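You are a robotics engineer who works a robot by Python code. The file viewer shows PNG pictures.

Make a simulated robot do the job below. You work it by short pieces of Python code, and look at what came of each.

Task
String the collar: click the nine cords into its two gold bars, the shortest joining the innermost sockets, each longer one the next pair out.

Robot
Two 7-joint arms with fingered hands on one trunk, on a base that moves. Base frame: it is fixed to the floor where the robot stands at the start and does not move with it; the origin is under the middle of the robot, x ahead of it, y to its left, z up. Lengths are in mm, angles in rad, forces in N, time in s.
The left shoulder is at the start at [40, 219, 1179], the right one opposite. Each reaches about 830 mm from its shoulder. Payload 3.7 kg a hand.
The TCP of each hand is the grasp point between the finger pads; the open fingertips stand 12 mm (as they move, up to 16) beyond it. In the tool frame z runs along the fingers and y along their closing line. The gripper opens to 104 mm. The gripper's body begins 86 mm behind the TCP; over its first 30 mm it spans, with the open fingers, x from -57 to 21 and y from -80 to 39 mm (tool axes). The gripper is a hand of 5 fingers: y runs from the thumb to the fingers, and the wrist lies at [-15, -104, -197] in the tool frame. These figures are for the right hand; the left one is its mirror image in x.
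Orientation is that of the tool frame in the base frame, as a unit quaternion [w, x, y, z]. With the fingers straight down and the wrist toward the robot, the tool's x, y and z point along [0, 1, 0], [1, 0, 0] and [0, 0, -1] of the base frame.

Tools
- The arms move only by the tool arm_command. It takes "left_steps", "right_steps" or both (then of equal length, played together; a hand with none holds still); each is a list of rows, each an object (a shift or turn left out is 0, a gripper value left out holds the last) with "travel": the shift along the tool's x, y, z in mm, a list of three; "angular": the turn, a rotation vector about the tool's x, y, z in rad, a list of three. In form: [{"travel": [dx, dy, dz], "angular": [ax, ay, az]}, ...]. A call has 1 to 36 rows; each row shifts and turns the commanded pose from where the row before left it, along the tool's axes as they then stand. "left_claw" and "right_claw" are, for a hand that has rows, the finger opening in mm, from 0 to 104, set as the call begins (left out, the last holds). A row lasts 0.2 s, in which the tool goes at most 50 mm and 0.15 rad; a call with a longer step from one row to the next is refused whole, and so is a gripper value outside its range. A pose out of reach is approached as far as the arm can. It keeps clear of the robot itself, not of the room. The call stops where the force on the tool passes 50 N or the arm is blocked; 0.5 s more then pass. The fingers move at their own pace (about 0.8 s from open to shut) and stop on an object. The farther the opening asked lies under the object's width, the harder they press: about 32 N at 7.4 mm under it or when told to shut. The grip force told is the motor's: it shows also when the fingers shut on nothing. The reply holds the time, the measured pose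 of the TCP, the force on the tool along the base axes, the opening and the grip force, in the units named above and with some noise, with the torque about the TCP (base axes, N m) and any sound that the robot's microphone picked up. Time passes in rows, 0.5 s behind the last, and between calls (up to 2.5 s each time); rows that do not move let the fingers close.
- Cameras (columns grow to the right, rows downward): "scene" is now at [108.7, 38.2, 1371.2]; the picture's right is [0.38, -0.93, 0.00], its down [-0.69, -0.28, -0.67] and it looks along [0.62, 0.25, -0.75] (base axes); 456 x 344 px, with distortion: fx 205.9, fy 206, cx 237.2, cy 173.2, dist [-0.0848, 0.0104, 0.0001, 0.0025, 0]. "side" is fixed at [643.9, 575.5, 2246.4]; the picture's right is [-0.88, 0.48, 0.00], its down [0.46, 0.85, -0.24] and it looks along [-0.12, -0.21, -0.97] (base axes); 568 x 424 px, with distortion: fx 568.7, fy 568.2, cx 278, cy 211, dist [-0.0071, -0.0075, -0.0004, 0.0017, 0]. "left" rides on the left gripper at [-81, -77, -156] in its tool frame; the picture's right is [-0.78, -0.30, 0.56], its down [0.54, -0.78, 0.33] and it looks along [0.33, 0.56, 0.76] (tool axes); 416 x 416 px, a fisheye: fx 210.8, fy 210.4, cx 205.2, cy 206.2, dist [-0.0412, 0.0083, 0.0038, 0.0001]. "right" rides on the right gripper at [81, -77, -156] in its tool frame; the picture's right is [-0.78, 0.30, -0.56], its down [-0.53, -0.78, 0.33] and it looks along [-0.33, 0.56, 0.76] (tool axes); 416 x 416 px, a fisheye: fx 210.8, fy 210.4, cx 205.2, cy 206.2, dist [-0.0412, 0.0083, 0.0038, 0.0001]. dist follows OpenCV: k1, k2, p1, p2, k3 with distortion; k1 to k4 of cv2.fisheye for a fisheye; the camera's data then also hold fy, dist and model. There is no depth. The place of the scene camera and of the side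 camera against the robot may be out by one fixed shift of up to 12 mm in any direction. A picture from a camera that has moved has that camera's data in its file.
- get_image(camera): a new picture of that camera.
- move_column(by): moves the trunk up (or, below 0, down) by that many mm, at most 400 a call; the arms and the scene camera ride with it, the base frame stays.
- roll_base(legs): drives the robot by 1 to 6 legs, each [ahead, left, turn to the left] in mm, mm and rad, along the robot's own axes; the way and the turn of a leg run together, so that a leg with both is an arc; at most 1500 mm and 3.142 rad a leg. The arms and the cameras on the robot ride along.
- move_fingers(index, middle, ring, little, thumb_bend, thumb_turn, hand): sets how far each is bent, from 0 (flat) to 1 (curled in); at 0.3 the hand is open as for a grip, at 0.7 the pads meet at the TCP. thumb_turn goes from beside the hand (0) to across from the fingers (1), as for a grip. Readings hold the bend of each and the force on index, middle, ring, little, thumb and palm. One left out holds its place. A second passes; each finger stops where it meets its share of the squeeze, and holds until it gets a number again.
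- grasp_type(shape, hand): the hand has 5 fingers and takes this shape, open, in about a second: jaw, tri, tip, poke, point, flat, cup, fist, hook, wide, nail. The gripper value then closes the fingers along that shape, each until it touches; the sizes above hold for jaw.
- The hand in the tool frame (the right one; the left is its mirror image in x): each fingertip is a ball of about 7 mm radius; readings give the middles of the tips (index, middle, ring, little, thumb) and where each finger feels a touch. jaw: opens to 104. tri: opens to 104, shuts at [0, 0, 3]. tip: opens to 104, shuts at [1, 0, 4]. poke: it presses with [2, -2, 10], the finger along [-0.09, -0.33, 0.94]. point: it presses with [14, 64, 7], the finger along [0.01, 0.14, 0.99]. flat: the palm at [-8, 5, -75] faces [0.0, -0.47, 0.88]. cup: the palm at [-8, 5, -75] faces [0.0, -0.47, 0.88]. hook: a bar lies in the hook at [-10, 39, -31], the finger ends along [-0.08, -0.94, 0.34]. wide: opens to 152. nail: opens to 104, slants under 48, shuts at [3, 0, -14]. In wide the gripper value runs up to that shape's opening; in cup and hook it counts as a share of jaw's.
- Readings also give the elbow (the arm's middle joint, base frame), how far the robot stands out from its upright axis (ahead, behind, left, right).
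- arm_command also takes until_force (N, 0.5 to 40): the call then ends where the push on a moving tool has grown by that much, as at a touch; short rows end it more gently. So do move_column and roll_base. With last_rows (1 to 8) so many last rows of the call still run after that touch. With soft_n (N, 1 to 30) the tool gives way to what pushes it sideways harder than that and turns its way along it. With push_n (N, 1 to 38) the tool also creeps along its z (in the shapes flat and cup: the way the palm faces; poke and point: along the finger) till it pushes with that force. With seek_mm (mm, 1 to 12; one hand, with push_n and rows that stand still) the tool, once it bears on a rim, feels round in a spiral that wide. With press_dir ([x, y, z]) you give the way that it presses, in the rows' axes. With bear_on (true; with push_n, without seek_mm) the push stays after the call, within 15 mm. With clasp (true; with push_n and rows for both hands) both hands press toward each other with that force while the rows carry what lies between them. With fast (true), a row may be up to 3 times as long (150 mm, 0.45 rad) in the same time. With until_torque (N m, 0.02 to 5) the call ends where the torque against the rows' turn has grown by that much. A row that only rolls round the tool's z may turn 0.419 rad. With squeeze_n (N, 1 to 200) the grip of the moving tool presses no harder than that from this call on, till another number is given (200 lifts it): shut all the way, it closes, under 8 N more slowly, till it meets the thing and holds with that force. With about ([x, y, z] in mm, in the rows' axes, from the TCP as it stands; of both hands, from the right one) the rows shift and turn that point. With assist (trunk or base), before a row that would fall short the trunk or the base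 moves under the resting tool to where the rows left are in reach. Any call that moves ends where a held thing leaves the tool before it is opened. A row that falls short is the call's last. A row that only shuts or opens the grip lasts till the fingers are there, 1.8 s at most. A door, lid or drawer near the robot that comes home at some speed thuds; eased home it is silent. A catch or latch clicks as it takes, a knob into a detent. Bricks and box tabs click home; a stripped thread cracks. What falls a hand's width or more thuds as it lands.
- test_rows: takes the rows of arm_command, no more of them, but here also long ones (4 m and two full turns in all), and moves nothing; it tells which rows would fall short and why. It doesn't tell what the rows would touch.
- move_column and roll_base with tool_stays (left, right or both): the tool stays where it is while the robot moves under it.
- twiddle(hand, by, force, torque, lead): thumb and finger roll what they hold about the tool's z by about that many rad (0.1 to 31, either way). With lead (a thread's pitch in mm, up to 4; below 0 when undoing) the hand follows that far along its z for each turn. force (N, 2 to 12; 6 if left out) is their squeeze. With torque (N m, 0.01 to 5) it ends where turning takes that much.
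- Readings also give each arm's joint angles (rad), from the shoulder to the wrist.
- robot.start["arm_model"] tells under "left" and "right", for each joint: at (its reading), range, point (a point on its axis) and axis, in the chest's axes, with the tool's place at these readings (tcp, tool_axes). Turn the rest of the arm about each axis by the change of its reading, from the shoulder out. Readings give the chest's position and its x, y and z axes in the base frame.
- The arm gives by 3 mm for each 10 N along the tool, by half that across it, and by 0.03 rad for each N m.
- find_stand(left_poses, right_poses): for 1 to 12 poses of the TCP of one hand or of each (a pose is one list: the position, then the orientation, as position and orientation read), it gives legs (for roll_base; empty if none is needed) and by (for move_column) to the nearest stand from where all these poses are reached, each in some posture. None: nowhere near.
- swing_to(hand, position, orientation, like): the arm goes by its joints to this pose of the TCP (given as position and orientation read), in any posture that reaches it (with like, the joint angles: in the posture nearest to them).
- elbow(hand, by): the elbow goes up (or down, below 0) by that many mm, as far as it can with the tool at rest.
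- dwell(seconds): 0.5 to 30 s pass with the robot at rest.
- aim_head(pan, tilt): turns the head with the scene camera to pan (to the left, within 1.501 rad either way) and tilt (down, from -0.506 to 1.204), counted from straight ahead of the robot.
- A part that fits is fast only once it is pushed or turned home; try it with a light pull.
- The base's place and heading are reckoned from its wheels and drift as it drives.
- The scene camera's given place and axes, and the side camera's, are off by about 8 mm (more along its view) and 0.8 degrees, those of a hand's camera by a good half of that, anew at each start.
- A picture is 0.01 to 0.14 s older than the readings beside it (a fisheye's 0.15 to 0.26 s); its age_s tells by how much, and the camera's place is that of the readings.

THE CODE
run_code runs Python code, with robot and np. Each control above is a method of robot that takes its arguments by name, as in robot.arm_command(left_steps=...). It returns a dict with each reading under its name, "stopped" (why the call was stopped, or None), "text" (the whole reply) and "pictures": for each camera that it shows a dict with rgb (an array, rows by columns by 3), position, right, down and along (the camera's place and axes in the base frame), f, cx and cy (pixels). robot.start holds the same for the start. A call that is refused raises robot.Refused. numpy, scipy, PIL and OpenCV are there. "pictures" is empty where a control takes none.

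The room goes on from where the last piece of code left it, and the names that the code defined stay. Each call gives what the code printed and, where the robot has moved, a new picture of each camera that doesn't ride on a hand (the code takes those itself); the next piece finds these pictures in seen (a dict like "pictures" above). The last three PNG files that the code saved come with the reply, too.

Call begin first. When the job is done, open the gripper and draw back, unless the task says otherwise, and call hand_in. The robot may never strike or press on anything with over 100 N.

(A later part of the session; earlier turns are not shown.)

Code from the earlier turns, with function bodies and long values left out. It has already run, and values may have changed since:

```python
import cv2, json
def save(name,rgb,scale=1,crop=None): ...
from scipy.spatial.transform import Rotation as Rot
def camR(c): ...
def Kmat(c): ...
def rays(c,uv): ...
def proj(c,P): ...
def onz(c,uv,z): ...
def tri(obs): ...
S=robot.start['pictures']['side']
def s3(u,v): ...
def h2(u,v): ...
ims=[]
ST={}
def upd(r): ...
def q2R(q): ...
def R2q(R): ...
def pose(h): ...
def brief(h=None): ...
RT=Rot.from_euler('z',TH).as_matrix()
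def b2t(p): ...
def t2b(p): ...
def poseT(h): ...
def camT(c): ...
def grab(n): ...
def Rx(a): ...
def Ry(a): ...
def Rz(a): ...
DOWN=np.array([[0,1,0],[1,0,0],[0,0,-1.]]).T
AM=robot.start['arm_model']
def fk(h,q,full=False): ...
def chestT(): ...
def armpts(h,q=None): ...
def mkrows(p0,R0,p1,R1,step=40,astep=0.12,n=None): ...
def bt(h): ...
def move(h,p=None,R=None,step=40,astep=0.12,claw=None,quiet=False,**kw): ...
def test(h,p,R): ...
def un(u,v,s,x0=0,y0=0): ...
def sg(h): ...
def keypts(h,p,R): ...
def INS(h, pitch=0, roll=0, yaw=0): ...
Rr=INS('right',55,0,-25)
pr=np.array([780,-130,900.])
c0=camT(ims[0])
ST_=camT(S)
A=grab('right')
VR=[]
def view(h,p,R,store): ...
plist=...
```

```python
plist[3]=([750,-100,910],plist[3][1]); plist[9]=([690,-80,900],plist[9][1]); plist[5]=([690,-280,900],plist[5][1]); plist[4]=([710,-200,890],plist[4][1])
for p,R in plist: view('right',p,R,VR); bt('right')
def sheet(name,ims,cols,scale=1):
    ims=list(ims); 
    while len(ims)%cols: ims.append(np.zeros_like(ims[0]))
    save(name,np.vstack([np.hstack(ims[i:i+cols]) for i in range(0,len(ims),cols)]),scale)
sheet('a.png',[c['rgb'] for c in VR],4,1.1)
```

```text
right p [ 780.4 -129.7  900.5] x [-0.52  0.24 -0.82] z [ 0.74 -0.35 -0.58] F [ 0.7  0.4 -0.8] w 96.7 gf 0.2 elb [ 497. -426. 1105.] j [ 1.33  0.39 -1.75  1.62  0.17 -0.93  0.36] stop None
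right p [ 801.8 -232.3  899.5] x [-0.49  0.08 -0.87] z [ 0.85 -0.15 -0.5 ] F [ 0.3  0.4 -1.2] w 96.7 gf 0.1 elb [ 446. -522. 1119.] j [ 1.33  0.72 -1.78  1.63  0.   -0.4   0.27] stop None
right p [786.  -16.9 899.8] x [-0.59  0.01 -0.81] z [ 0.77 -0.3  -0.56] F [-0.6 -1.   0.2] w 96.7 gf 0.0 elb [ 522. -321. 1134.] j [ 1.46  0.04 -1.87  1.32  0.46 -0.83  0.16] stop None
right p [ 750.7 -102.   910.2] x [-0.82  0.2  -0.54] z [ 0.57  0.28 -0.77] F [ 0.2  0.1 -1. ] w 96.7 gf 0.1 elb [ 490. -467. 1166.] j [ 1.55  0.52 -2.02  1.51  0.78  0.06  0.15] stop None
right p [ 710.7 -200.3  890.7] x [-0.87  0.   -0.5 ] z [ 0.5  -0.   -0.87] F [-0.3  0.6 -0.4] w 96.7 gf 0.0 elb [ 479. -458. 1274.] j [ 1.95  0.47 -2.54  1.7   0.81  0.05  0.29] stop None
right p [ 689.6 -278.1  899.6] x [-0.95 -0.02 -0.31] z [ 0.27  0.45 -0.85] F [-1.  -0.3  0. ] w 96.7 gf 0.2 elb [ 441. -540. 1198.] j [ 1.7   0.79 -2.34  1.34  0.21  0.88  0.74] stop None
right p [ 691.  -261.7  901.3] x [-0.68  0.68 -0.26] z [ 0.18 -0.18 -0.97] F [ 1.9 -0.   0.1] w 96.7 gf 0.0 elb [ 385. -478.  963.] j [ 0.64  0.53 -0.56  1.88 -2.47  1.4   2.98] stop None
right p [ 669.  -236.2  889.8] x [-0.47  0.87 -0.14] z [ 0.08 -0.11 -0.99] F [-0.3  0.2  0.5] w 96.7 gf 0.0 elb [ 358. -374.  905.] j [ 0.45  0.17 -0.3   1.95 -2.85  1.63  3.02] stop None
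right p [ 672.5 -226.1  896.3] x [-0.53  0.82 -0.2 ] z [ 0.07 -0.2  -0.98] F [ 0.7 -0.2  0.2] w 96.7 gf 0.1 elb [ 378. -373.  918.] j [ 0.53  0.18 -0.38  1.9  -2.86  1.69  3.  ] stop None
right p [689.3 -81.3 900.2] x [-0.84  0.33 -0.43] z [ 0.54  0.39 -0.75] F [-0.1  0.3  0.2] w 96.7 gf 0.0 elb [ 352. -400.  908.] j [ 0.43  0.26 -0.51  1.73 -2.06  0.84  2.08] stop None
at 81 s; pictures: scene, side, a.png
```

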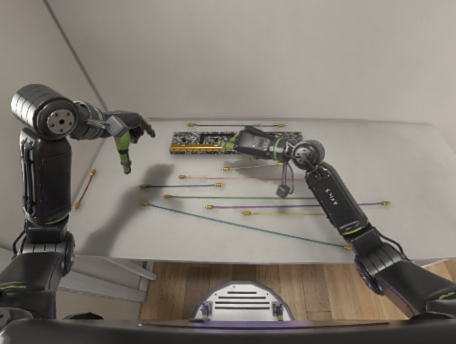

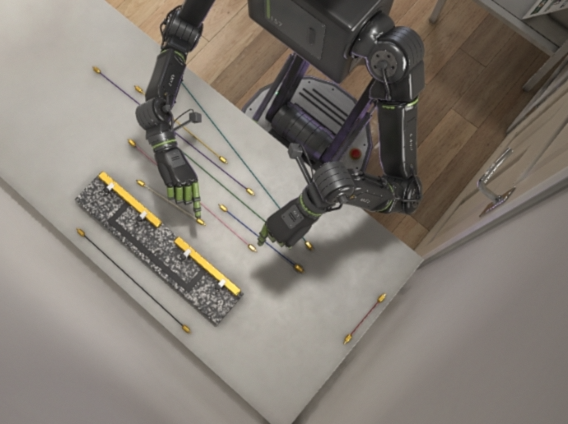

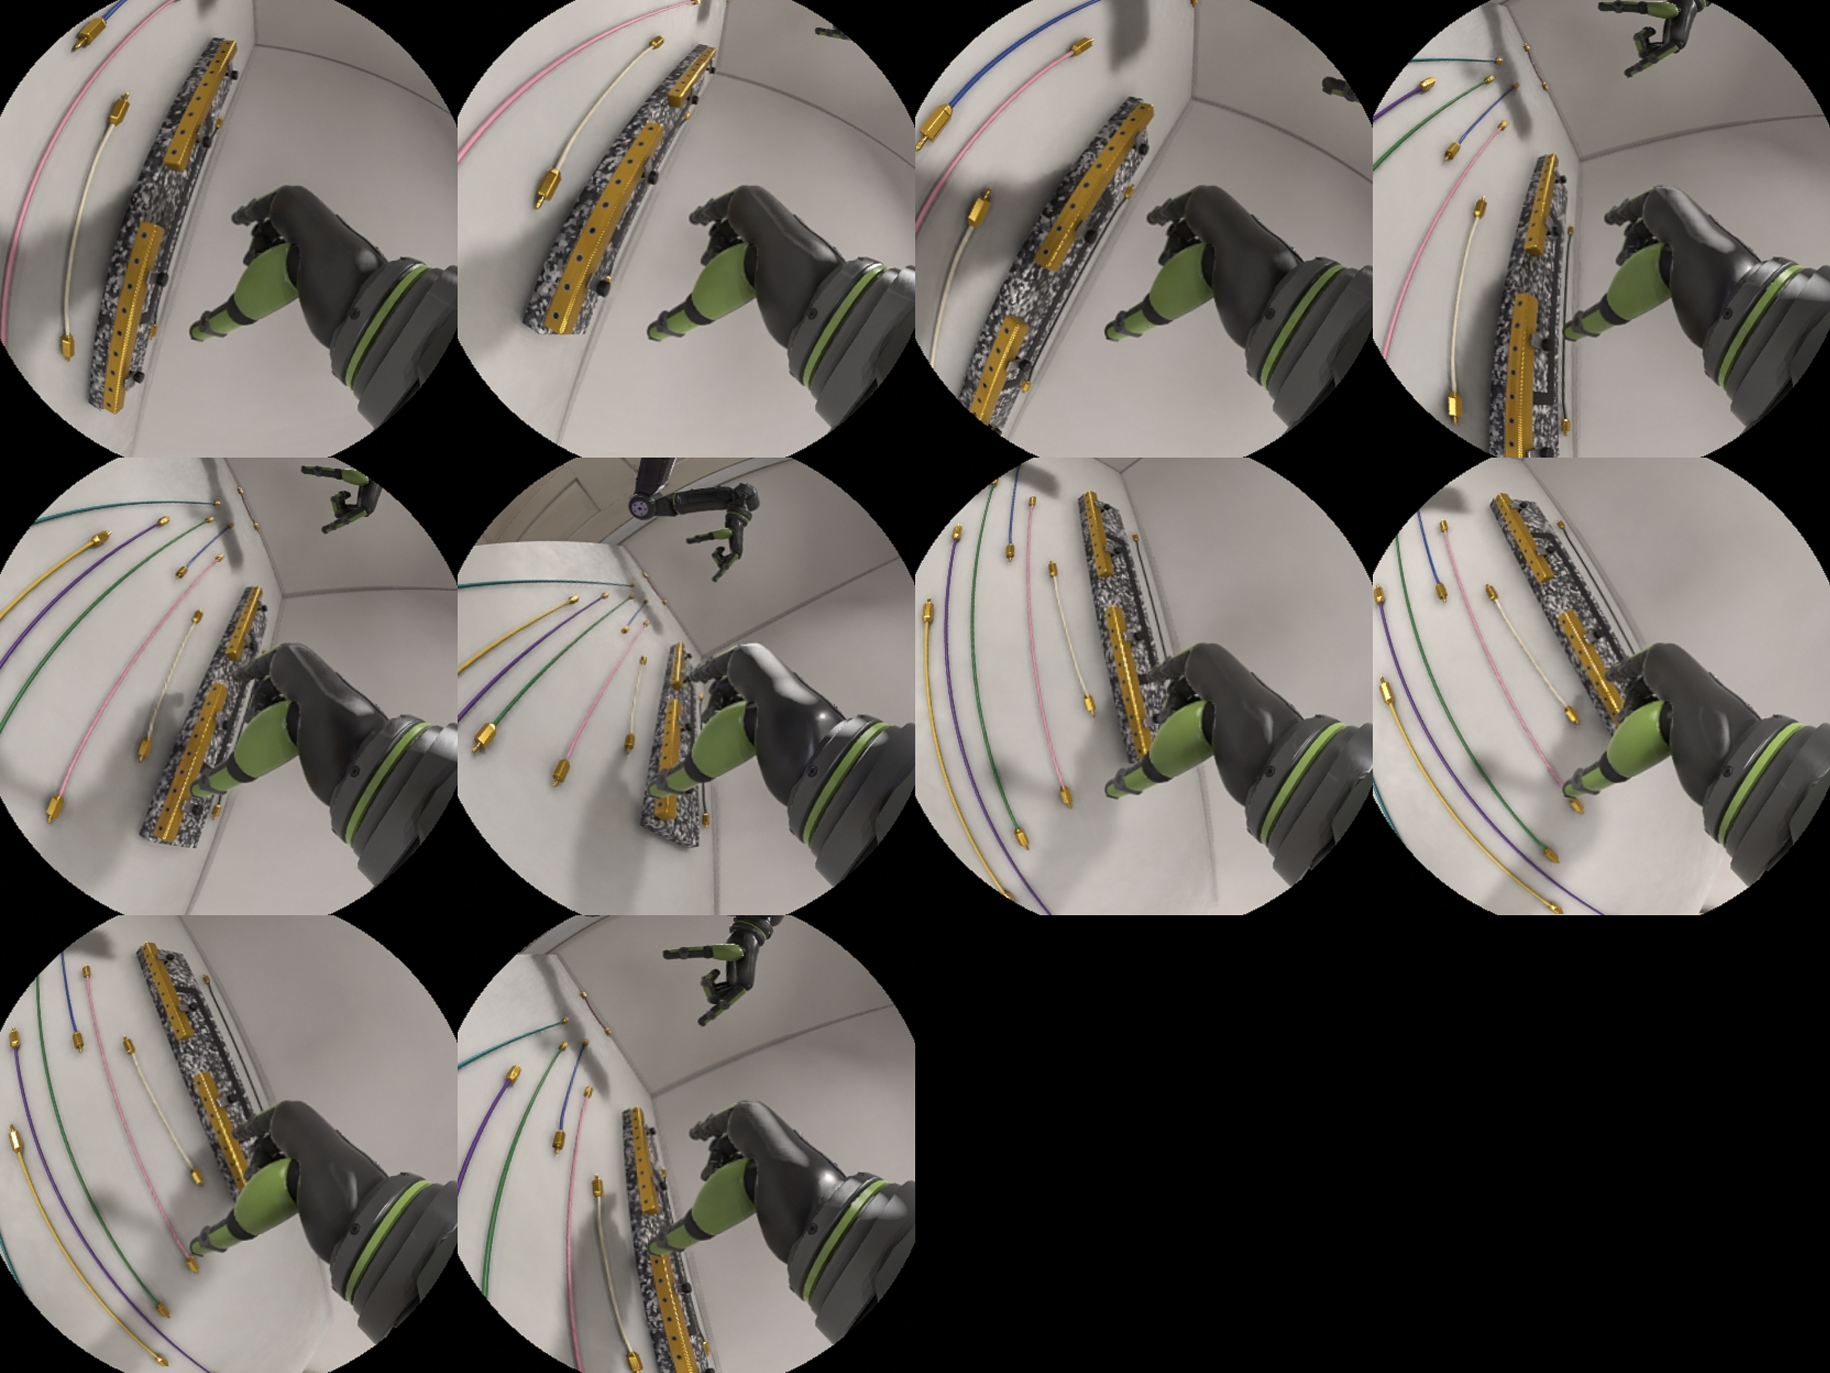

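```python
from scipy.optimize import least_squares
from scipy import ndimage as ndi
# nominal mounts from readings
def mount(V):
    ps=[c['tR'].T@(c['position']-c['tp']) for c in V]; Rs=Rot.from_matrix([c['tR'].T@camR(c) for c in V])
    return np.mean(ps,0),Rs.mean().as_matrix(),np.std(ps,0),np.std((Rs*Rs.mean().inv()).as_rotvec(),0)
MR=mount(VR); print(MR)
hl=[(471,424),(494,369),(516,320),(537,276),(556,238),(573,204),(590,174),(605,147),(619,124)]
hr=[(390,650),(370,719),(352,787),(337,852),(325,913),(315,968),(307,1019),(301,1065),(296,1105)]
for z in (825,830,835):
    print(z,onz(A,[un(*p,3) for p in (hl[8],hl[4],hl[0],hr[0],hr[4],hr[8])],z))
sheet('a.png',[VR[1]['rgb'],VR[2]['rgb']],2,2)
```

```text
(array([  80.85,  -77.03, -155.26]), array([[-0.78, -0.53, -0.33],
       [ 0.3 , -0.78,  0.56],
       [-0.56,  0.33,  0.76]]), array([0.81, 1.31, 1.18]), array([0., 0., 0.]))
825 [[ 772.43  149.17  825.  ]
 [ 771.67   53.93  825.  ]
 [ 771.92  -40.49  825.  ]
 [ 771.9  -123.39  825.  ]
 [ 772.47 -219.26  825.  ]
 [ 772.21 -315.4   825.  ]]
830 [[ 763.29  135.57  830.  ]
 [ 762.57   45.06  830.  ]
 [ 762.81  -44.68  830.  ]
 [ 762.79 -123.47  830.  ]
 [ 763.33 -214.58  830.  ]
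 [ 763.08 -305.95  830.  ]]
835 [[ 754.15  121.97  835.  ]
 [ 753.47   36.18  835.  ]
 [ 753.69  -48.87  835.  ]
 [ 753.68 -123.55  835.  ]
 [ 754.19 -209.9   835.  ]
 [ 753.95 -296.5   835.  ]]
at 81 s; pictures: a.png
```

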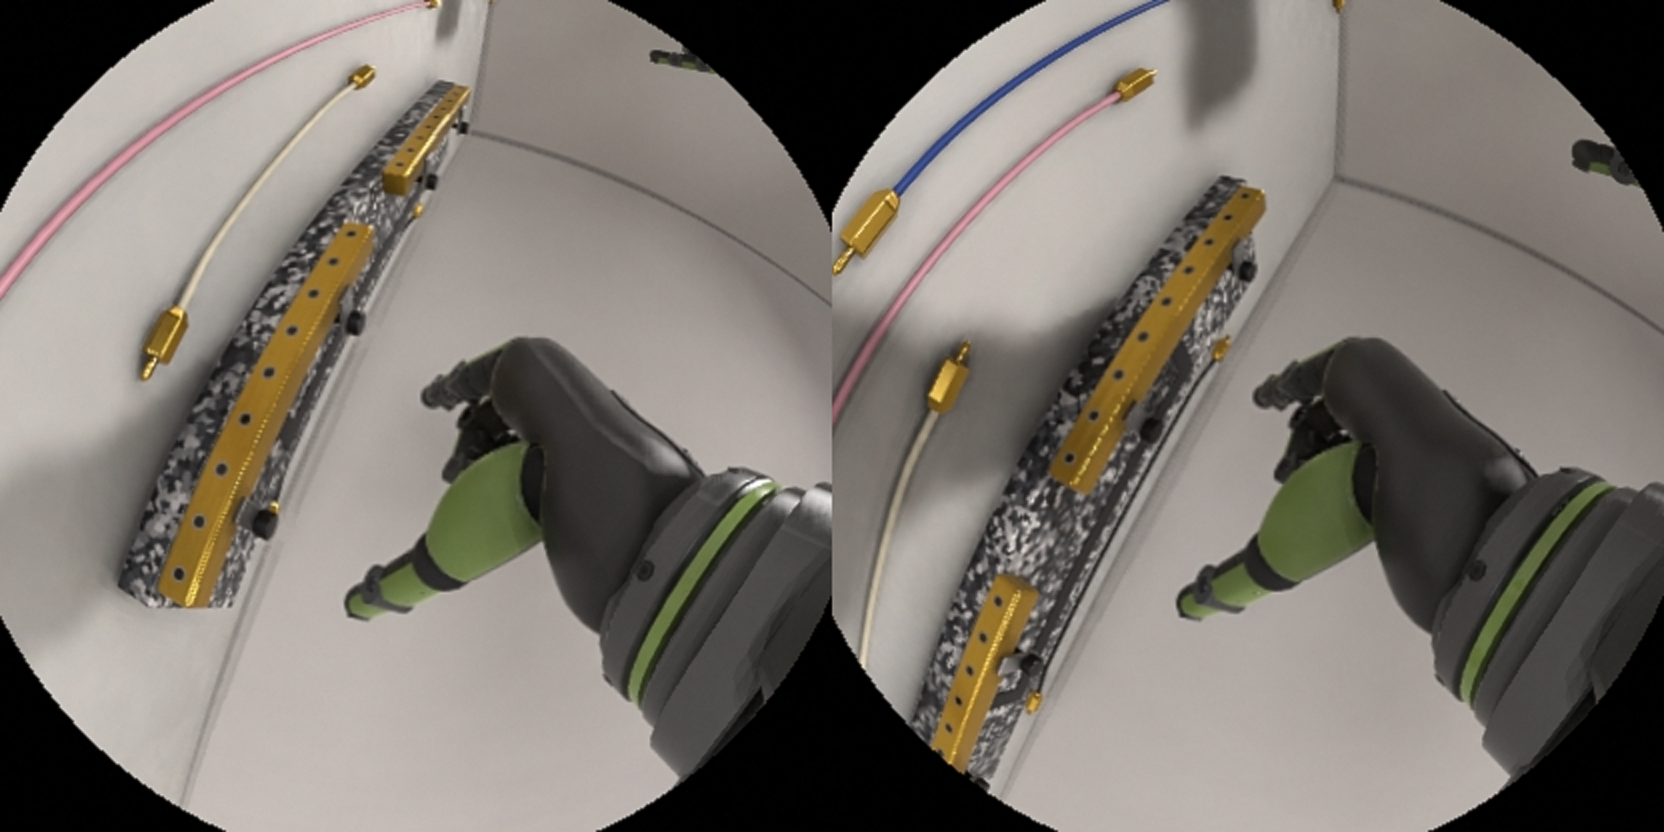

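```python
P=[];Q=[];CP=[];CQ=[]
for i in range(10):
    upd(robot.dwell(seconds=0.5)); p,R=poseT('right'); P.append(p);Q.append(R)
    c=grab('right'); CP.append(c['position']); CQ.append(camR(c))
np.set_printoptions(precision=3)
print(np.array(P)); print(np.array(CP))
Qr=Rot.from_matrix(Q); print((Qr*Qr.mean().inv()).as_rotvec()*1000)
Qr=Rot.from_matrix(CQ); print((Qr*Qr.mean().inv()).as_rotvec()*1000)
print([ (c['tR'].T@(c['position']-c['tp'])).round(1) for c in VR])
np.set_printoptions(precision=2)
```

```text
[[689.187 -81.233 900.3  ]
 [689.187 -81.233 900.3  ]
 [689.187 -81.233 900.3  ]
 [689.187 -81.233 900.3  ]
 [689.187 -81.233 900.3  ]
 [689.187 -81.233 900.3  ]
 [689.187 -81.233 900.3  ]
 [689.187 -81.233 900.3  ]
 [689.187 -81.233 900.3  ]
 [689.187 -81.233 900.3  ]]
[[ 532.6 -182.   942.1]
 [ 532.6 -182.   942.1]
 [ 532.6 -182.   942.1]
 [ 532.6 -182.   942.1]
 [ 532.6 -182.   942.1]
 [ 532.6 -182.   942.1]
 [ 532.6 -182.   942.1]
 [ 532.6 -182.   942.1]
 [ 532.6 -182.   942.1]
 [ 532.6 -182.   942.1]]
[[-0.  0.  0.]
 [-0.  0.  0.]
 [-0.  0.  0.]
 [-0.  0.  0.]
 [-0.  0.  0.]
 [-0.  0.  0.]
 [-0.  0.  0.]
 [-0.  0.  0.]
 [-0.  0.  0.]
 [-0.  0.  0.]]
[[ 0.038  0.004 -0.   ]
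 [-0.042 -0.007 -0.   ]
 [-0.009 -0.043 -0.   ]
 [-0.009 -0.043 -0.   ]
 [ 0.021  0.083  0.003]
 [-0.009 -0.043 -0.   ]
 [-0.006  0.022 -0.   ]
 [ 0.027 -0.015 -0.   ]
 [-0.006  0.022 -0.   ]
 [-0.006  0.022 -0.   ]]
[array([  81. ,  -78.5, -152.6]), array([  82.2,  -77.7, -156. ]), array([  81.2,  -77.8, -155.9]), array([  79.7,  -77.7, -155.8]), array([  80. ,  -75.7, -154.9]), array([  81.4,  -78. , -156.3]), array([  81.8,  -74.4, -154.7]), array([  80.6,  -77. , -157. ]), array([  79.7,  -75.4, -155.1]), array([  80.8,  -78.2, -154.3])]
at 90 s; pictures: scene, side
```

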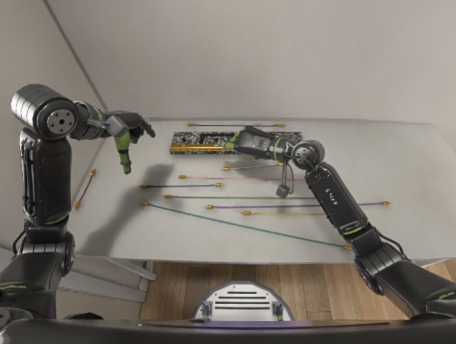

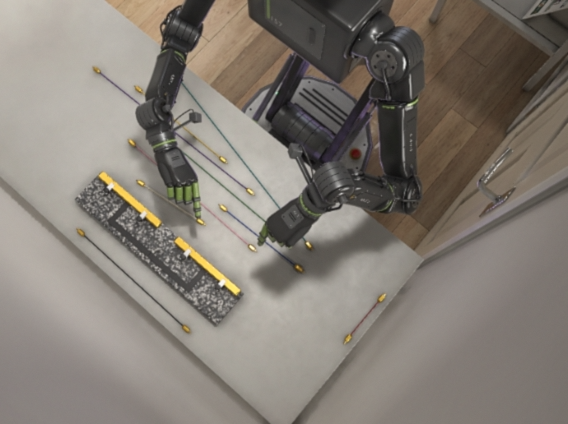

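```python
def holes(par):
    u0,v0,z0,ang,tilt,gap,pitch=par[:7]
    s=np.r_[gap/2+pitch*np.arange(9),-(gap/2+pitch*np.arange(9))]   # 0..8 left (inner->outer), 9..17 right
    return np.array([u0,v0,z0])+s[:,None]*np.array([-np.sin(ang),np.cos(ang),tilt])
def corr(c,e,src='cam',M=None):
    d=dict(c)
    if src=='cam': p=c['position'];R=camR(c)
    else: p=c['tp']+c['tR']@M[0]; R=c['tR']@M[1]
    d['position']=p+R@e[:3]; R2=R@Rot.from_rotvec(e[3:6]).as_matrix()
    d['right'],d['down'],d['along']=R2.T
    return d
def sample(c,P,img=None):
    sh=P.shape[:-1]; uv=proj(c,P.reshape(-1,3)).astype(np.float32).reshape(*sh,2)
    return cv2.remap(c['rgb'] if img is None else img,uv[...,0],uv[...,1],cv2.INTER_CUBIC)
def findhole(c,H,rad=5):
    g=np.arange(-rad-5,rad+5.01,0.25); dv,dz=np.meshgrid(g,g)
    P=H+np.stack([0*dv,dv,dz],-1); im=sample(c,P).astype(np.float32)
    gold=(im[...,0]-im[...,2])
    t=np.arange(-5,5.01,0.25); rr=np.hypot(*np.meshgrid(t,t))
    T=ndi.gaussian_filter((rr>2.8).astype(np.float32),3)
    m=cv2.matchTemplate(gold,T,cv2.TM_CCOEFF_NORMED,mask=(rr<=5).astype(np.float32))
    m=np.nan_to_num(m); i,j=np.unravel_index(m.argmax(),m.shape)
    if i in(0,m.shape[0]-1) or j in(0,m.shape[1]-1): return None,0
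    fi=i+0.5*(m[i-1,j]-m[i+1,j])/(m[i-1,j]-2*m[i,j]+m[i+1,j]); fj=j+0.5*(m[i,j-1]-m[i,j+1])/(m[i,j-1]-2*m[i,j]+m[i,j+1])
    ring=gold[i:i+41,j:j+41][(rr>4)&(rr<=5)]
    if ring.mean()<50: return None,0
    return H+np.array([0,-rad+fj*.25,-rad+fi*.25]),m[i,j]
o=[(A,un(*hr[0],3)),(VR[1],un(351,233,2)),(VR[2],un(998-832,601,2))]; print(tri(o))
o=[(A,un(*hr[8],3)),(VR[1],un(179,574,2))]; print(tri(o))
o=[(A,un(*hl[0],3)),(VR[2],un(1069-832,458,2))]; print(tri(o))
```

```text
(array([ 764.15, -122.8 ,  828.21]), [1.1290765263582108, 0.4454604378646472, 1.4413981284434405])
(array([ 761.51, -304.4 ,  830.67]), [0.16942911402232683, 0.16942911402244581])
(array([765.46, -42.9 , 827.13]), [1.2683047739069675, 1.2683047739068514])
at 90 s; pictures: none, as the robot has not moved
```

```python
par=np.array([763.,-84,829.5,0,0,79,22.7]); e=np.zeros(6)
def detect(V,par,e,thr=0.8,rad=5):
    obs=[]; H=holes(par)
    for i,c in enumerate(V):
        cc=corr(c,e)
        for k in range(18):
            d=H[k]-cc['position']; dist=np.linalg.norm(d)
            if dist>290 or d[0]/dist<0.55: continue
            uv=proj(cc,H[k])[0]
            if np.hypot(uv[0]-207,uv[1]-207)>215 or uv.min()<8 or uv.max()>408: continue
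            P,s=findhole(cc,H[k],rad)
            if s>thr: obs.append((i,k,proj(cc,P)[0],s))
    return obs
def fitBA(V,obs,par,e,src='cam',M=None,pe=(4,0.008)):
    def res(x):
        H=holes(x[:7]); out=[]
        cs=[corr(c,x[7:13],src,M) for c in V]
        for i,k,uv,s in obs: out.append((proj(cs[i],H[k])[0]-uv)/0.3)
        return np.r_[np.ravel(out),x[7:10]/pe[0],x[10:13]/pe[1]]
    s=least_squares(res,np.r_[par,e],loss='soft_l1',x_scale=[1,1,1,.01,.01,1,.1,1,1,1,.01,.01,.01])
    r=res(s.x)[:-6].reshape(-1,2)*0.3
    return s.x[:7],s.x[7:13],r,np.sqrt(np.diag(np.linalg.inv(s.jac.T@s.jac)))
for it in range(3):
    obs=detect(VR,par,e,0.7)
    par,e,res_,sd=fitBA(VR,obs,par,e)
    print(len(obs),np.round(par,4).tolist(),np.round(e,4).tolist(),np.sqrt((res_**2).mean()))
print(sd)
for i in range(len(VR)):
    m=[j for j,o in enumerate(obs) if o[0]==i]
    if m: print(i,len(m),res_[m].mean(0),res_[m].std(0))
p2,e2,r2,_=fitBA(VR,obs,par,e,'tool',MR); print('tool src',np.sqrt((r2**2).mean()),p2,e2)
```

```text
54 [755.8648, -84.6882, 829.4564, 0.0038, -0.0019, 79.7285, 22.9684] [1.5706, 0.3214, -9.8946, 0.0036, -0.0027, 0.0015] 0.4158938876022636
61 [755.4828, -85.0601, 829.9528, 0.0044, -0.0012, 79.8542, 22.9739] [1.267, 0.7574, -10.637, 0.004, 0.0006, 0.0011] 0.44174850934683296
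61 [755.4738, -85.0644, 829.9433, 0.0044, -0.0012, 79.8554, 22.9743] [1.2677, 0.7581, -10.6473, 0.004, 0.0006, 0.0011] 0.44166472297545184
[0.58 0.5  0.48 0.   0.   0.26 0.03 0.82 0.53 0.74 0.   0.   0.  ]
0 15 [ 0.12 -0.27] [0.1  0.49]
1 9 [ 0.04 -0.14] [0.12 0.06]
2 13 [ 0.05 -0.  ] [0.29 0.2 ]
3 9 [-0.11 -0.12] [0.13 0.4 ]
4 8 [-1.24  0.43] [0.1  0.13]
5 1 [0.51 0.65] [0. 0.]
9 6 [ 0.22 -0.03] [0.1  0.08]
tool src 0.4210975260403812 [758.34 -86.41 832.26   0.    -0.01  80.56  22.99] [  0.68   2.24 -10.13  -0.     0.01  -0.01]
at 90 s; pictures: none, as the robot has not moved
```

```python
LIM={h:np.array(AM[h]['range']) for h in AM}
def ik(h,p,R,q0,chest=None,w=0.02,elb=None):
    c,C=chestT() if chest is None else (np.array(chest,float),np.eye(3))
    pc=C.T@(np.array(p,float)-c); Rc=C.T@R; q0=np.clip(np.array(q0,float),LIM[h][:,0]+.02,LIM[h][:,1]-.02)
    def f(q):
        P,Rt,pts=fk(h,q,True)
        r=[(P-pc)/5,Rot.from_matrix(Rc.T@Rt).as_rotvec()*40,w*(q-q0)]
        if elb is not None: r.append([((C@pts[3]+c)[2]-elb)/300])
        return np.concatenate(r)
    s=least_squares(f,q0,bounds=(LIM[h][:,0]+.01,LIM[h][:,1]-.01),max_nfev=60)
    P,Rt,pts=fk(h,s.x,True)
    return s.x,np.linalg.norm(P-pc)+100*np.linalg.norm(Rot.from_matrix(Rc.T@Rt).as_rotvec()),pts@C.T+c
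QN={'right':np.array([0.6,0.6,-0.3,1.9,0.9,-1.5,0.3]),'left':np.array([0.6,0.6,-0.3,1.9,0.9,-1.5,0.3])}
for zc in (1179,1100):
  for h,vs in (('right',(-125,-309)),('left',(-45,139))):
    for v in vs:
        for elb in (980,1080):
            q,er,pts=ik(h,[746,v,830],INS(h,20,45),QN[h],[167,-106,zc],elb=elb)
            print(zc,h,v,q.round(2),round(er,1),'elb',pts[3].round(0),'wr',pts[5].round(0))
print(keypts('right',[746,-125,830],INS('right',20,45)))
```

```text
1179 right -125 [ 0.8   0.38 -0.99  0.91  2.53 -0.88 -2.07] 0.0 elb [ 430. -430.  978.] wr [ 693. -334.  891.]
1179 right -125 [ 0.91  0.43 -1.27  0.91  2.85 -0.83 -2.21] 0.0 elb [ 444. -442. 1002.] wr [ 693. -334.  891.]
1179 right -309 [ 0.76  0.39 -0.21  0.56  1.92 -1.5  -2.05] 0.0 elb [ 422. -445.  979.] wr [ 693. -518.  891.]
1179 right -309 [ 0.93  0.58 -1.2   0.56  2.85 -1.32 -2.25] 0.0 elb [ 432. -485. 1021.] wr [ 693. -518.  891.]
1179 left -45 [ 0.77  0.43 -0.89  0.88  2.47 -0.99 -2.06] 0.0 elb [420. 230. 978.] wr [693. 164. 891.]
1179 left -45 [ 0.9   0.49 -1.25  0.88  2.85 -0.93 -2.21] 0.0 elb [ 436.  245. 1007.] wr [693. 164. 891.]
1179 left 139 [ 0.97  0.43 -0.59  0.14  2.24 -1.62 -2.27] 1.9 elb [ 457.  234. 1030.] wr [690. 347. 892.]
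1179 left 139 [ 0.98  0.43 -0.67  0.13  2.32 -1.62 -2.28] 1.9 elb [ 458.  233. 1031.] wr [690. 347. 892.]
1100 right -125 [ 1.04  0.56 -1.33  1.17  2.85 -0.69 -2.04] 0.0 elb [ 448. -479.  963.] wr [ 693. -334.  891.]
1100 right -125 [ 1.04  0.56 -1.33  1.17  2.85 -0.69 -2.04] 0.0 elb [ 448. -479.  963.] wr [ 693. -334.  891.]
1100 right -309 [ 1.    0.77 -1.21  0.93  2.85 -1.15 -2.07] 0.0 elb [ 412. -534.  976.] wr [ 693. -518.  891.]
1100 right -309 [ 1.    0.77 -1.21  0.93  2.85 -1.15 -2.07] 0.0 elb [ 412. -534.  976.] wr [ 693. -518.  891.]
1100 left -45 [ 1.02  0.63 -1.3   1.15  2.85 -0.79 -2.04] 0.0 elb [436. 284. 966.] wr [693. 164. 891.]
1100 left -45 [ 1.02  0.63 -1.3   1.15  2.85 -0.79 -2.04] 0.0 elb [436. 284. 966.] wr [693. 164. 891.]
1100 left 139 [ 1.    0.76 -1.16  0.76  2.82 -1.32 -2.08] 0.0 elb [414. 317. 978.] wr [693. 348. 891.]
1100 left 139 [ 1.02  0.77 -1.19  0.76  2.85 -1.31 -2.09] 0.0 elb [415. 317. 981.] wr [693. 348. 891.]
{'cam': array([ 617., -264.,  860.]), 'wrist': array([ 693., -333.,  891.]), 'idx': array([747., -82., 869.]), 'thumb': array([ 747., -165.,  786.]), 'b1': array([ 703., -113.,  910.]), 'b2': array([ 689., -242.,  834.]), 'b3': array([ 780., -151.,  912.]), 'b4': array([ 766., -262.,  854.])}
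at 90 s; pictures: none, as the robot has not moved
```

```python
def jpath(h,q0,q1,n=20):
    c,C=chestT(); out=[]
    for s in np.linspace(0,1,n):
        P,R,pts=fk(h,q0+(q1-q0)*s,True); p=C@P+c; Rt=C@R
        k=keypts(h,p,Rt); W=pts@C.T+c
        out.append((p,Rt,k,W))
    return out
def pathinfo(h,q0,q1):
    o=jpath(h,np.array(q0),np.array(q1)); 
    K=np.array([list(x[2].values()) for x in o]).reshape(-1,3); E=np.array([x[3][3] for x in o]); Wr=np.array([x[3][5] for x in o]); Pp=np.array([x[0] for x in o])
    return dict(handmin=K.min(0),handmax=K.max(0),elbmin=E.min(0).round(0),elbmax=E.max(0).round(0),wrmin=Wr.min(0).round(0),wrmax=Wr.max(0).round(0))
def swing(h,p,R,q=None,elb=None,dry=False,quiet=False):
    q1,er,pts=ik(h,p,R,ST[h+'_joint angles'] if q is None else q,elb=elb)
    if not quiet or dry: print('plan',q1.round(2),round(er,1),pathinfo(h,ST[h+'_joint angles'],q1))
    if dry: return q1
    r=upd(robot.swing_to(hand=h,position=[float(x) for x in t2b(p)],orientation=R2q(RT@R),like=[float(x) for x in q1]))
    if not quiet or r['stopped']: bt(h)
    return r
move('right',[640,-300,1020],INS('right',30,30,-5))
swing('right',[620,-380,1020],Rz(30)@DOWN,QN['right'],dry=True)
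```

```text
right p [ 640.4 -301.2 1020.5] x [-0.84  0.33 -0.43] z [ 0.54  0.39 -0.75] F [ 0.2 -0.5 -0.4] w 96.7 gf 0.1 elb [ 299. -551.  975.] j [ 0.34  0.78 -0.04  1.98 -1.46  1.09  2.04] stop None
plan [ 0.66  0.83 -0.17  2.04  1.15 -1.69  0.09] 0.0 {'handmin': array([ 483., -501.,  990.]), 'handmax': array([ 798., -240., 1331.]), 'elbmin': array([ 300., -560.,  971.]), 'elbmax': array([ 353., -550., 1019.]), 'wrmin': array([ 537., -474., 1123.]), 'wrmax': array([ 542., -445., 1217.])}
at 94 s; pictures: scene, side
```

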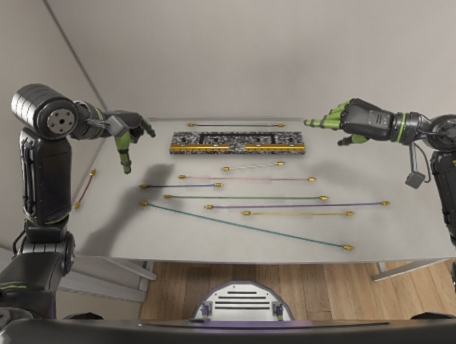

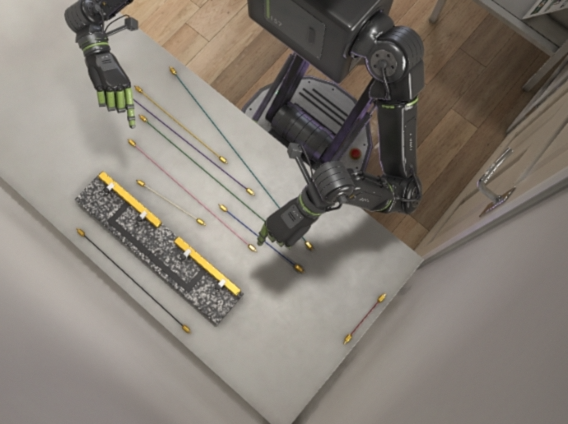

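```python
swing('right',[620,-380,1020],Rz(30)@DOWN,QN['right'])
upd(robot.roll_base(legs=[[40,0,0]])); print(ST['stopped'],chestT()[0],ST['robot x, y, heading'])
upd(robot.move_column(by=-30)); print(ST['stopped'],chestT()[0]); bt('left'); bt('right')
plistL=[([780,-40,910],INS('left',50,0,25)),([790,50,905],INS('left',55,0,10)),([780,-140,905],INS('left',50,-10,20)),([700,-40,905],INS('left',25,35,0)),([700,100,905],INS('left',20,40,0)),([690,80,900],INS('left',15,0,45)),([640,30,880],INS('left',10,0,85)),([700,-30,930],INS('left',35,-25,50))]
for p,R in plistL:
    q,er,pts=ik('left',p,R,QN['left'],elb=980); print(q.round(2),round(er,1),pts[3].round(0),pts[5].round(0),min(v[2] for v in keypts('left',p,R).values()))
```

```text
plan [ 0.66  0.83 -0.17  2.04  1.15 -1.69  0.09] 0.0 {'handmin': array([ 483., -501.,  990.]), 'handmax': array([ 798., -240., 1331.]), 'elbmin': array([ 300., -560.,  971.]), 'elbmax': array([ 353., -550., 1019.]), 'wrmin': array([ 537., -474., 1123.]), 'wrmax': array([ 542., -445., 1217.])}
right p [ 619.  -379.8 1019.6] x [-0.5   0.87 -0.  ] z [-0. -0. -1.] F [ 0.5 -0.7  0.3] w 96.7 gf 0.1 elb [ 341. -581. 1045.] j [ 0.69  0.95 -0.27  2.04  1.22 -1.58  0.13] stop None
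None [ 208.42 -107.87 1178.  ] [229.8, -28.0, 0.373]
None [ 207.47 -106.74 1147.2 ]
left p [641.3 148.3 972.1] x [0.26 0.97 0.  ] z [ 0.  0. -1.] F [-0.7  0.3  1.1] w 97.5 gf 0.1 elb [398. 296. 941.] j [ 0.55  0.62 -0.06  2.22  0.82 -1.9   0.28] stop None
right p [ 661.2 -380.1  990. ] x [-0.5   0.87  0.  ] z [ 0.  0. -1.] F [ 0.2  0.2 -0.5] w 96.7 gf 0.1 elb [ 379. -580. 1015.] j [ 0.69  0.94 -0.27  2.04  1.22 -1.58  0.13] stop None
[ 0.91  0.5  -1.08  1.88  0.29 -1.13 -0.21] 0.0 [477. 249. 980.] [ 608.   -5. 1048.] 908.0
[ 0.72  0.78 -0.83  1.87  0.71 -0.72 -0.81] 0.0 [410. 324. 980.] [ 621.  126. 1030.] 903.0
[ 0.98  0.17 -1.13  1.64  0.28 -1.29 -0.37] 0.0 [513. 147. 980.] [ 620. -114. 1059.] 893.0
[ 0.68  0.82 -0.85  1.78  1.97 -0.6  -1.36] 0.0 [399. 331. 979.] [630. 152. 997.] 869.0
[ 0.5   0.91 -0.5   1.5   2.32 -1.07 -1.68] 0.0 [358. 355. 979.] [647. 303. 984.] 865.0
[ 0.69  0.78 -0.64  2.06  0.85 -1.37 -0.02] 0.0 [407. 326. 980.] [ 590.  128. 1094.] 897.0
[ 0.85  0.63 -1.03  2.21  0.45 -1.8   0.98] 0.0 [452. 284. 980.] [ 534.   20. 1077.] 877.0
[ 1.05  0.19 -1.    1.74  0.46 -2.   -0.03] 0.0 [ 524.  155. 1001.] [ 618.  -93. 1128.] 903.0
at 103 s; pictures: scene, side
```

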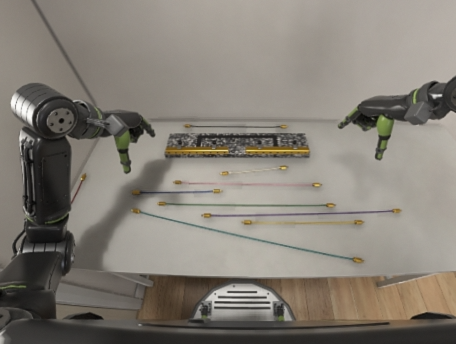

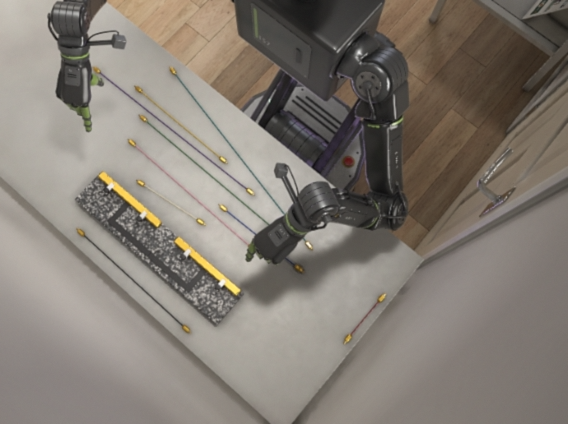

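```python
def safe(info,h,zmin=850):
    ok=info['handmin'][2]>=zmin and info['elbmin'][2]>=895 and info['wrmin'][2]>=870 and info['handmax'][0]<930
    if h=='left': ok=ok and info['elbmax'][1]<350 and info['handmax'][1]<400 and info['wrmax'][1]<385
    return ok
def goto(h,p,R,elb=950,zmin=850,q=None,quiet=True):
    q0=np.array(ST[h+'_joint angles'])
    q1,er,pts=ik(h,p,R,q0 if q is None else q,elb=elb)
    info=pathinfo(h,q0,q1)
    if er>2 or not safe(info,h,zmin): print('NOT SAFE',q1.round(2),er,info); raise RuntimeError('unsafe')
    r=upd(robot.swing_to(hand=h,position=[float(x) for x in t2b(p)],orientation=R2q(RT@R),like=[float(x) for x in q1]))
    if not quiet or r['stopped']: bt(h)
    return r
def snap(h):
    upd(robot.dwell(seconds=0.5)); c=grab(h); c['tp'],c['tR']=poseT(h); c['tips']=np.array(ST[h+'_fingertips']); return c
VL=[]
for p,R in plistL:
    goto('left',p,R,quiet=False); VL.append(snap('left'))
sheet('a.png',[c['rgb'] for c in VL],4,1.1)
```

```text
left p [780.3 -38.9 909.7] x [0.58 0.27 0.77] z [ 0.7   0.32 -0.64] F [ 0.7  0.2 -0.4] w 97.5 gf 0.1 elb [459. 232. 946.] j [ 0.78  0.43 -0.92  1.88  0.25 -1.17 -0.36] stop None
left p [790.5  51.6 904.6] x [0.57 0.1  0.82] z [ 0.8   0.15 -0.58] F [0.4 0.4 0.2] w 97.5 gf 0.1 elb [404. 310. 955.] j [ 0.62  0.71 -0.69  1.88  0.72 -0.8  -0.92] stop None
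left p [ 780.5 -140.3  905.1] x [0.65 0.1  0.75] z [ 0.68  0.37 -0.64] F [0.4 0.  0. ] w 97.5 gf 0.1 elb [490. 128. 951.] j [ 0.86  0.1  -0.97  1.65  0.18 -1.33 -0.52] stop None
NOT SAFE [ 0.55  0.72 -0.65  1.78  1.82 -0.74 -1.3 ] 0.00024732979846619287 {'handmin': array([ 561., -227.,  835.]), 'handmax': array([ 800.,  151., 1061.]), 'elbmin': array([387., 124., 933.]), 'elbmax': array([493., 310., 951.]), 'wrmin': array([ 618., -117.,  997.]), 'wrmax': array([ 644.,  152., 1061.])}
Traceback (most recent call last):
  File "code23", line 18, in <module>
    goto('left',p,R,quiet=False); VL.append(snap('left'))
    ~~~~^^^^^^^^^^^^^^^^^^^^^^^^
  File "code23", line 10, in goto
    if er>2 or not safe(info,h,zmin): print('NOT SAFE',q1.round(2),er,info); raise RuntimeError('unsafe')
                                                                             ^^^^^^^^^^^^^^^^^^^^^^^^^^^^
RuntimeError: unsafe
at 114 s; pictures: scene, side
```

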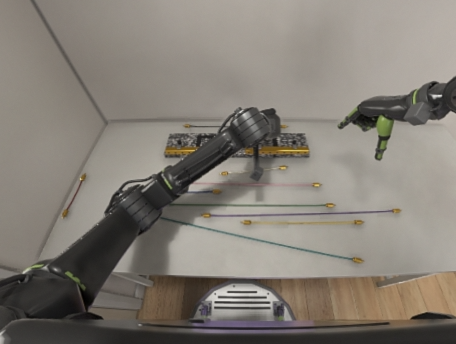

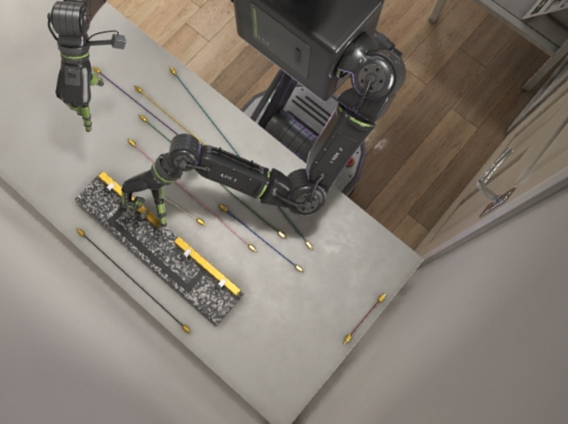

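```python
def interp(p0,R0,p1,R1,s):
    return p0+(p1-p0)*s, R0@Rot.from_rotvec(Rot.from_matrix(R0.T@R1).as_rotvec()*s).as_matrix()
def plan(h,p,R,elb=950,tol=12,start=None):
    p=np.array(p,float)
    p0,R0,q=(*poseT(h),np.array(ST[h+'_joint angles'])) if start is None else start
    e0=armpts(h,q)[3][2]
    N=int(max(2,np.ceil(np.linalg.norm(p-p0)/50),np.ceil(np.linalg.norm(Rot.from_matrix(R0.T@R).as_rotvec())/0.2)))
    W=[(p0,R0,q)]
    for i in range(1,N+1):
        pi,Ri=interp(p0,R0,p,R,i/N); q,er,pts=ik(h,pi,Ri,q,elb=e0+(elb-e0)*min(1,2*i/N))
        if er>2: raise RuntimeError(f'unreachable {i}/{N} {er} {q.round(2)}')
        W.append((pi,Ri,q))
    segs=[];i=0;c,C=chestT()
    while i<N:
        j=N
        while j>i+1:
            dev=0
            for k in range(i+1,j):
                P,Rt=fk(h,W[i][2]+(W[j][2]-W[i][2])*(k-i)/(j-i))
                dev=max(dev,np.linalg.norm(C@P+c-W[k][0]),60*np.linalg.norm(Rot.from_matrix(W[k][1].T@C@Rt).as_rotvec()))
            if dev<tol: break
            j-=1
        segs.append(W[j]); i=j
    return segs
def goto(h,p,R=None,elb=950,zmin=850,quiet=True,tol=12,dry=False):
    if R is None: R=poseT(h)[1]
    segs=plan(h,p,R,elb,tol); q0=np.array(ST[h+'_joint angles'])
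    for pi,Ri,qi in segs:
        info=pathinfo(h,q0,qi); q0=qi
        if dry: print(pi.round(0),qi.round(2),info)
        if not safe(info,h,zmin): print('NOT SAFE',qi.round(2),info); raise RuntimeError('unsafe')
    if dry: return
    for pi,Ri,qi in segs:
        r=upd(robot.swing_to(hand=h,position=[float(x) for x in t2b(pi)],orientation=R2q(RT@Ri),like=[float(x) for x in qi]))
        if r['stopped']: bt(h); raise RuntimeError(r['stopped'])
    if not quiet: bt(h)
    return r
for p,R in plistL[3:]:
    goto('left',p,R,quiet=False); VL.append(snap('left'))
sheet('a.png',[c['rgb'] for c in VL],4,1.1)
```

```text
left p [699.7 -39.4 905.2] x [0.91 0.24 0.34] z [ 0.42 -0.52 -0.74] F [-0.6 -0.1  0.5] w 97.5 gf 0.0 elb [386. 310. 944.] j [ 0.54  0.7  -0.62  1.78  1.78 -0.76 -1.28] stop None
left p [700.7  99.7 905.3] x [0.94 0.22 0.26] z [ 0.34 -0.6  -0.72] F [-0.4 -0.2 -0.7] w 97.5 gf 0.0 elb [354. 336. 950.] j [ 0.43  0.79 -0.29  1.51  2.14 -1.18 -1.57] stop None
left p [688.9  79.5 900.1] x [0.68 0.68 0.26] z [ 0.18  0.18 -0.97] F [-0.5 -0.5  0.2] w 97.5 gf 0.1 elb [407. 303. 951.] j [ 0.61  0.68 -0.51  2.06  0.79 -1.47 -0.1 ] stop None
left p [640.2  28.4 879.8] x [0.09 0.98 0.17] z [ 0.01  0.17 -0.98] F [-0.3 -0.2  0. ] w 97.5 gf 0.1 elb [437. 261. 942.] j [ 0.7   0.53 -0.85  2.21  0.34 -1.87  0.82] stop None
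left p [699.4 -29.8 930.2] x [0.71 0.48 0.52] z [ 0.1   0.66 -0.74] F [1.3 1.  0.8] w 97.5 gf 0.1 elb [ 530.  165. 1012.] j [ 1.1   0.22 -1.06  1.74  0.53 -1.98  0.04] stop None
at 134 s; pictures: scene, side, a.png
```

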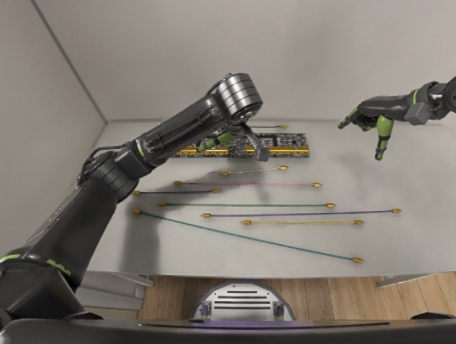

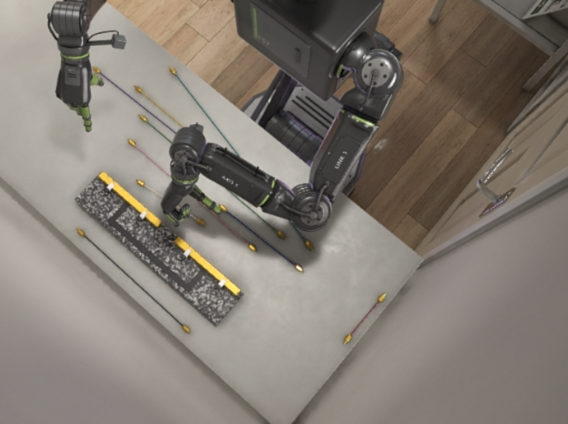

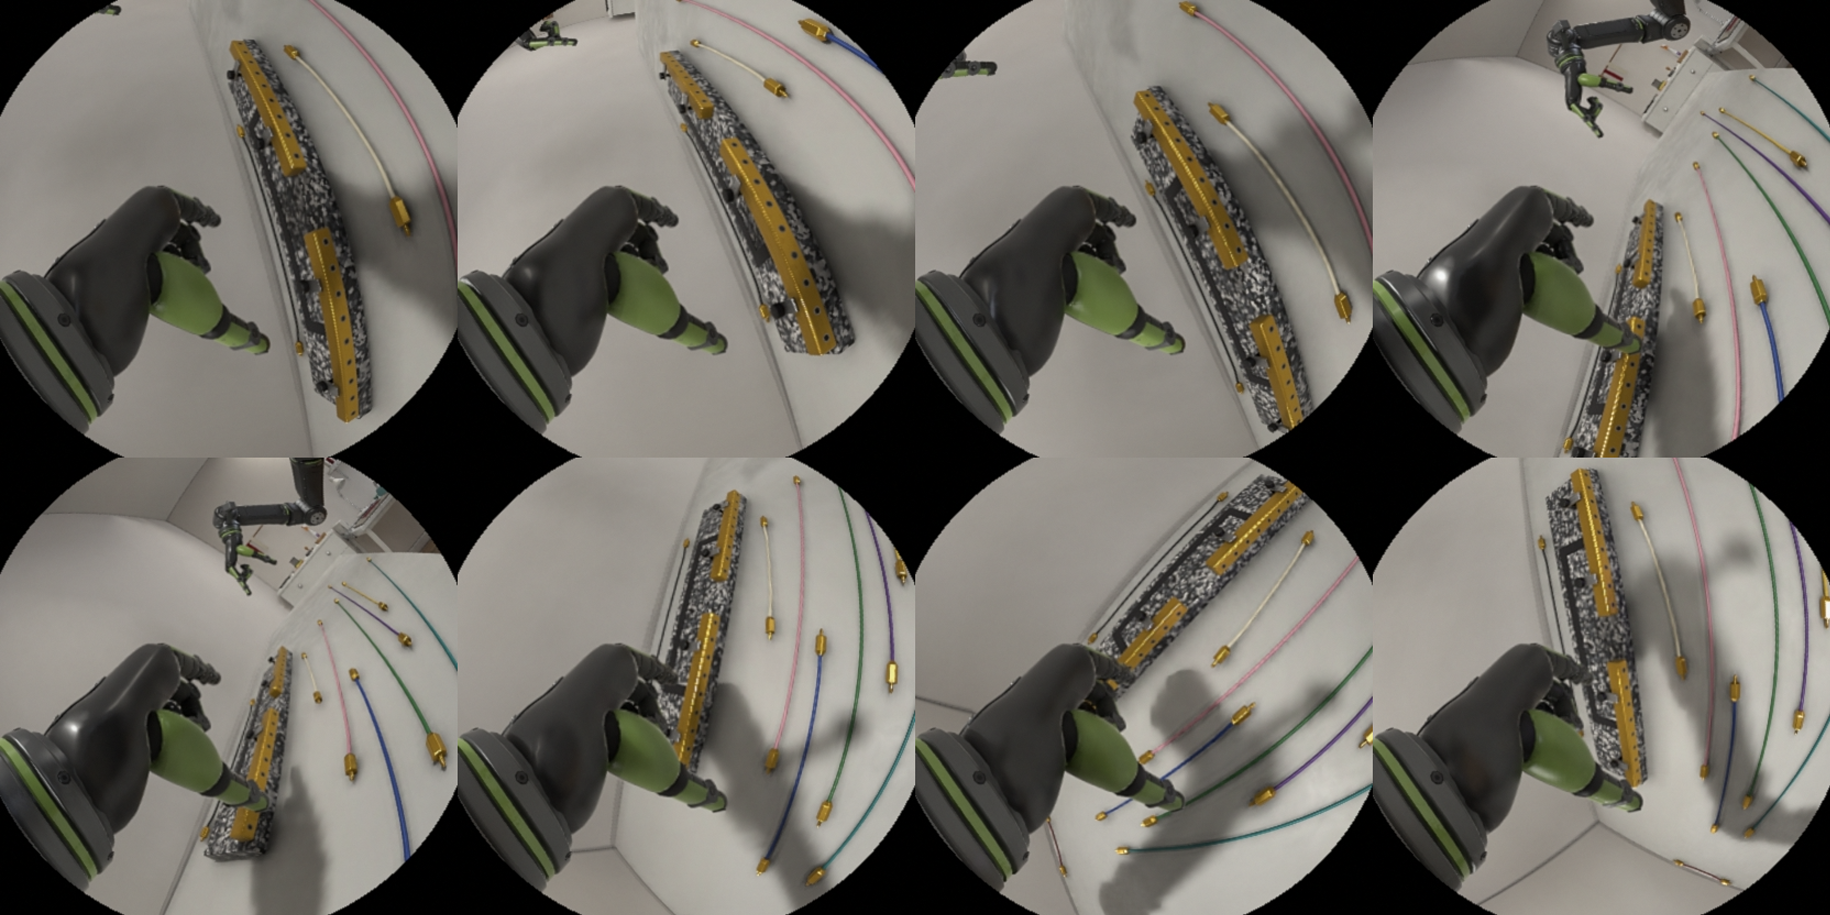

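```python
goto('left',[640,170,990],Rz(-10)@DOWN,quiet=False)
VR0=VR; VR=[]
plistR=[([780,-130,910],INS('right',50,0,-25)),([790,-220,905],INS('right',55,0,-10)),([780,-30,905],INS('right',50,-10,-20)),([700,-130,905],INS('right',25,35,0)),([700,-250,905],INS('right',20,40,0)),([690,-250,900],INS('right',15,0,-45)),([640,-200,880],INS('right',10,0,-85)),([700,-140,930],INS('right',35,-20,-50))]
for p,R in plistR:
    goto('right',p,R,quiet=False); VR.append(snap('right'))
goto('right',[640,-350,990],Rz(10)@DOWN,quiet=False)
sheet('a.png',[c['rgb'] for c in VR],4,1.1)
```

```text
left p [640.1 169.6 989.5] x [ 0.17  0.99 -0.01] z [-0.   -0.01 -1.  ] F [-0.6 -0.3  0.9] w 97.5 gf 0.1 elb [ 369.  378. 1026.] j [ 0.67  1.02 -0.31  2.21  1.06 -1.63  0.57] stop None
right p [ 780.4 -129.3  910.2] x [-0.58  0.27 -0.77] z [ 0.7  -0.33 -0.64] F [-0.5 -0.1  0. ] w 96.7 gf 0.1 elb [ 478. -406.  946.] j [ 0.82  0.32 -0.97  1.82  0.18 -1.21 -0.32] stop None
right p [ 789.3 -220.2  903.9] x [-0.57  0.1  -0.82] z [ 0.81 -0.14 -0.57] F [-0.1  0.7 -0.5] w 96.7 gf 0.1 elb [ 424. -503.  957.] j [ 0.7   0.64 -0.8   1.88  0.59 -0.83 -0.78] stop None
right p [780.6 -29.4 905. ] x [-0.65  0.1  -0.76] z [ 0.68 -0.37 -0.63] F [-0.2 -0.1  0.4] w 96.7 gf 0.1 elb [ 497. -301.  957.] j [ 0.88 -0.02 -1.    1.53  0.13 -1.32 -0.49] stop None
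right p [ 699.9 -130.7  905. ] x [-0.91  0.24 -0.34] z [ 0.42  0.52 -0.74] F [0.1 0.1 0. ] w 96.7 gf 0.0 elb [ 412. -512.  949.] j [ 0.64  0.68 -0.8   1.79  1.7  -0.63 -1.16] stop None
right p [ 699.3 -250.7  905.7] x [-0.94  0.22 -0.26] z [ 0.34  0.61 -0.72] F [ 0.  -0.2 -0.3] w 96.7 gf 0.0 elb [ 369. -544.  953.] j [ 0.48  0.79 -0.48  1.62  2.13 -0.98 -1.52] stop None
right p [ 690.8 -248.2  901.1] x [-0.68  0.68 -0.26] z [ 0.18 -0.18 -0.97] F [0.4 0.  0.7] w 96.7 gf 0.1 elb [ 428. -499.  953.] j [ 0.69  0.61 -0.63  2.06  0.72 -1.5   0.01] stop None
right p [ 639.5 -199.9  879.3] x [-0.09  0.98 -0.17] z [ 0.01 -0.17 -0.98] F [-0.2  0.2 -0.5] w 96.7 gf 0.0 elb [ 459. -444.  945.] j [ 0.77  0.43 -0.97  2.15  0.3  -1.92  0.9 ] stop None
right p [ 699.2 -140.2  929.3] x [-0.68  0.5  -0.54] z [ 0.16 -0.62 -0.77] F [-0.1  0.5  0.1] w 96.7 gf 0.0 elb [ 549. -376. 1078.] j [ 1.32  0.22 -1.36  1.72  0.73 -1.79  0.33] stop None
right p [ 640.4 -349.3  990.1] x [-0.17  0.98  0.  ] z [-0.  0. -1.] F [-0.3  0.6 -0.3] w 96.7 gf 0.2 elb [ 392. -579. 1024.] j [ 0.78  0.95 -0.43  2.24  1.   -1.69  0.66] stop None
at 171 s; pictures: scene, side, a.png
```

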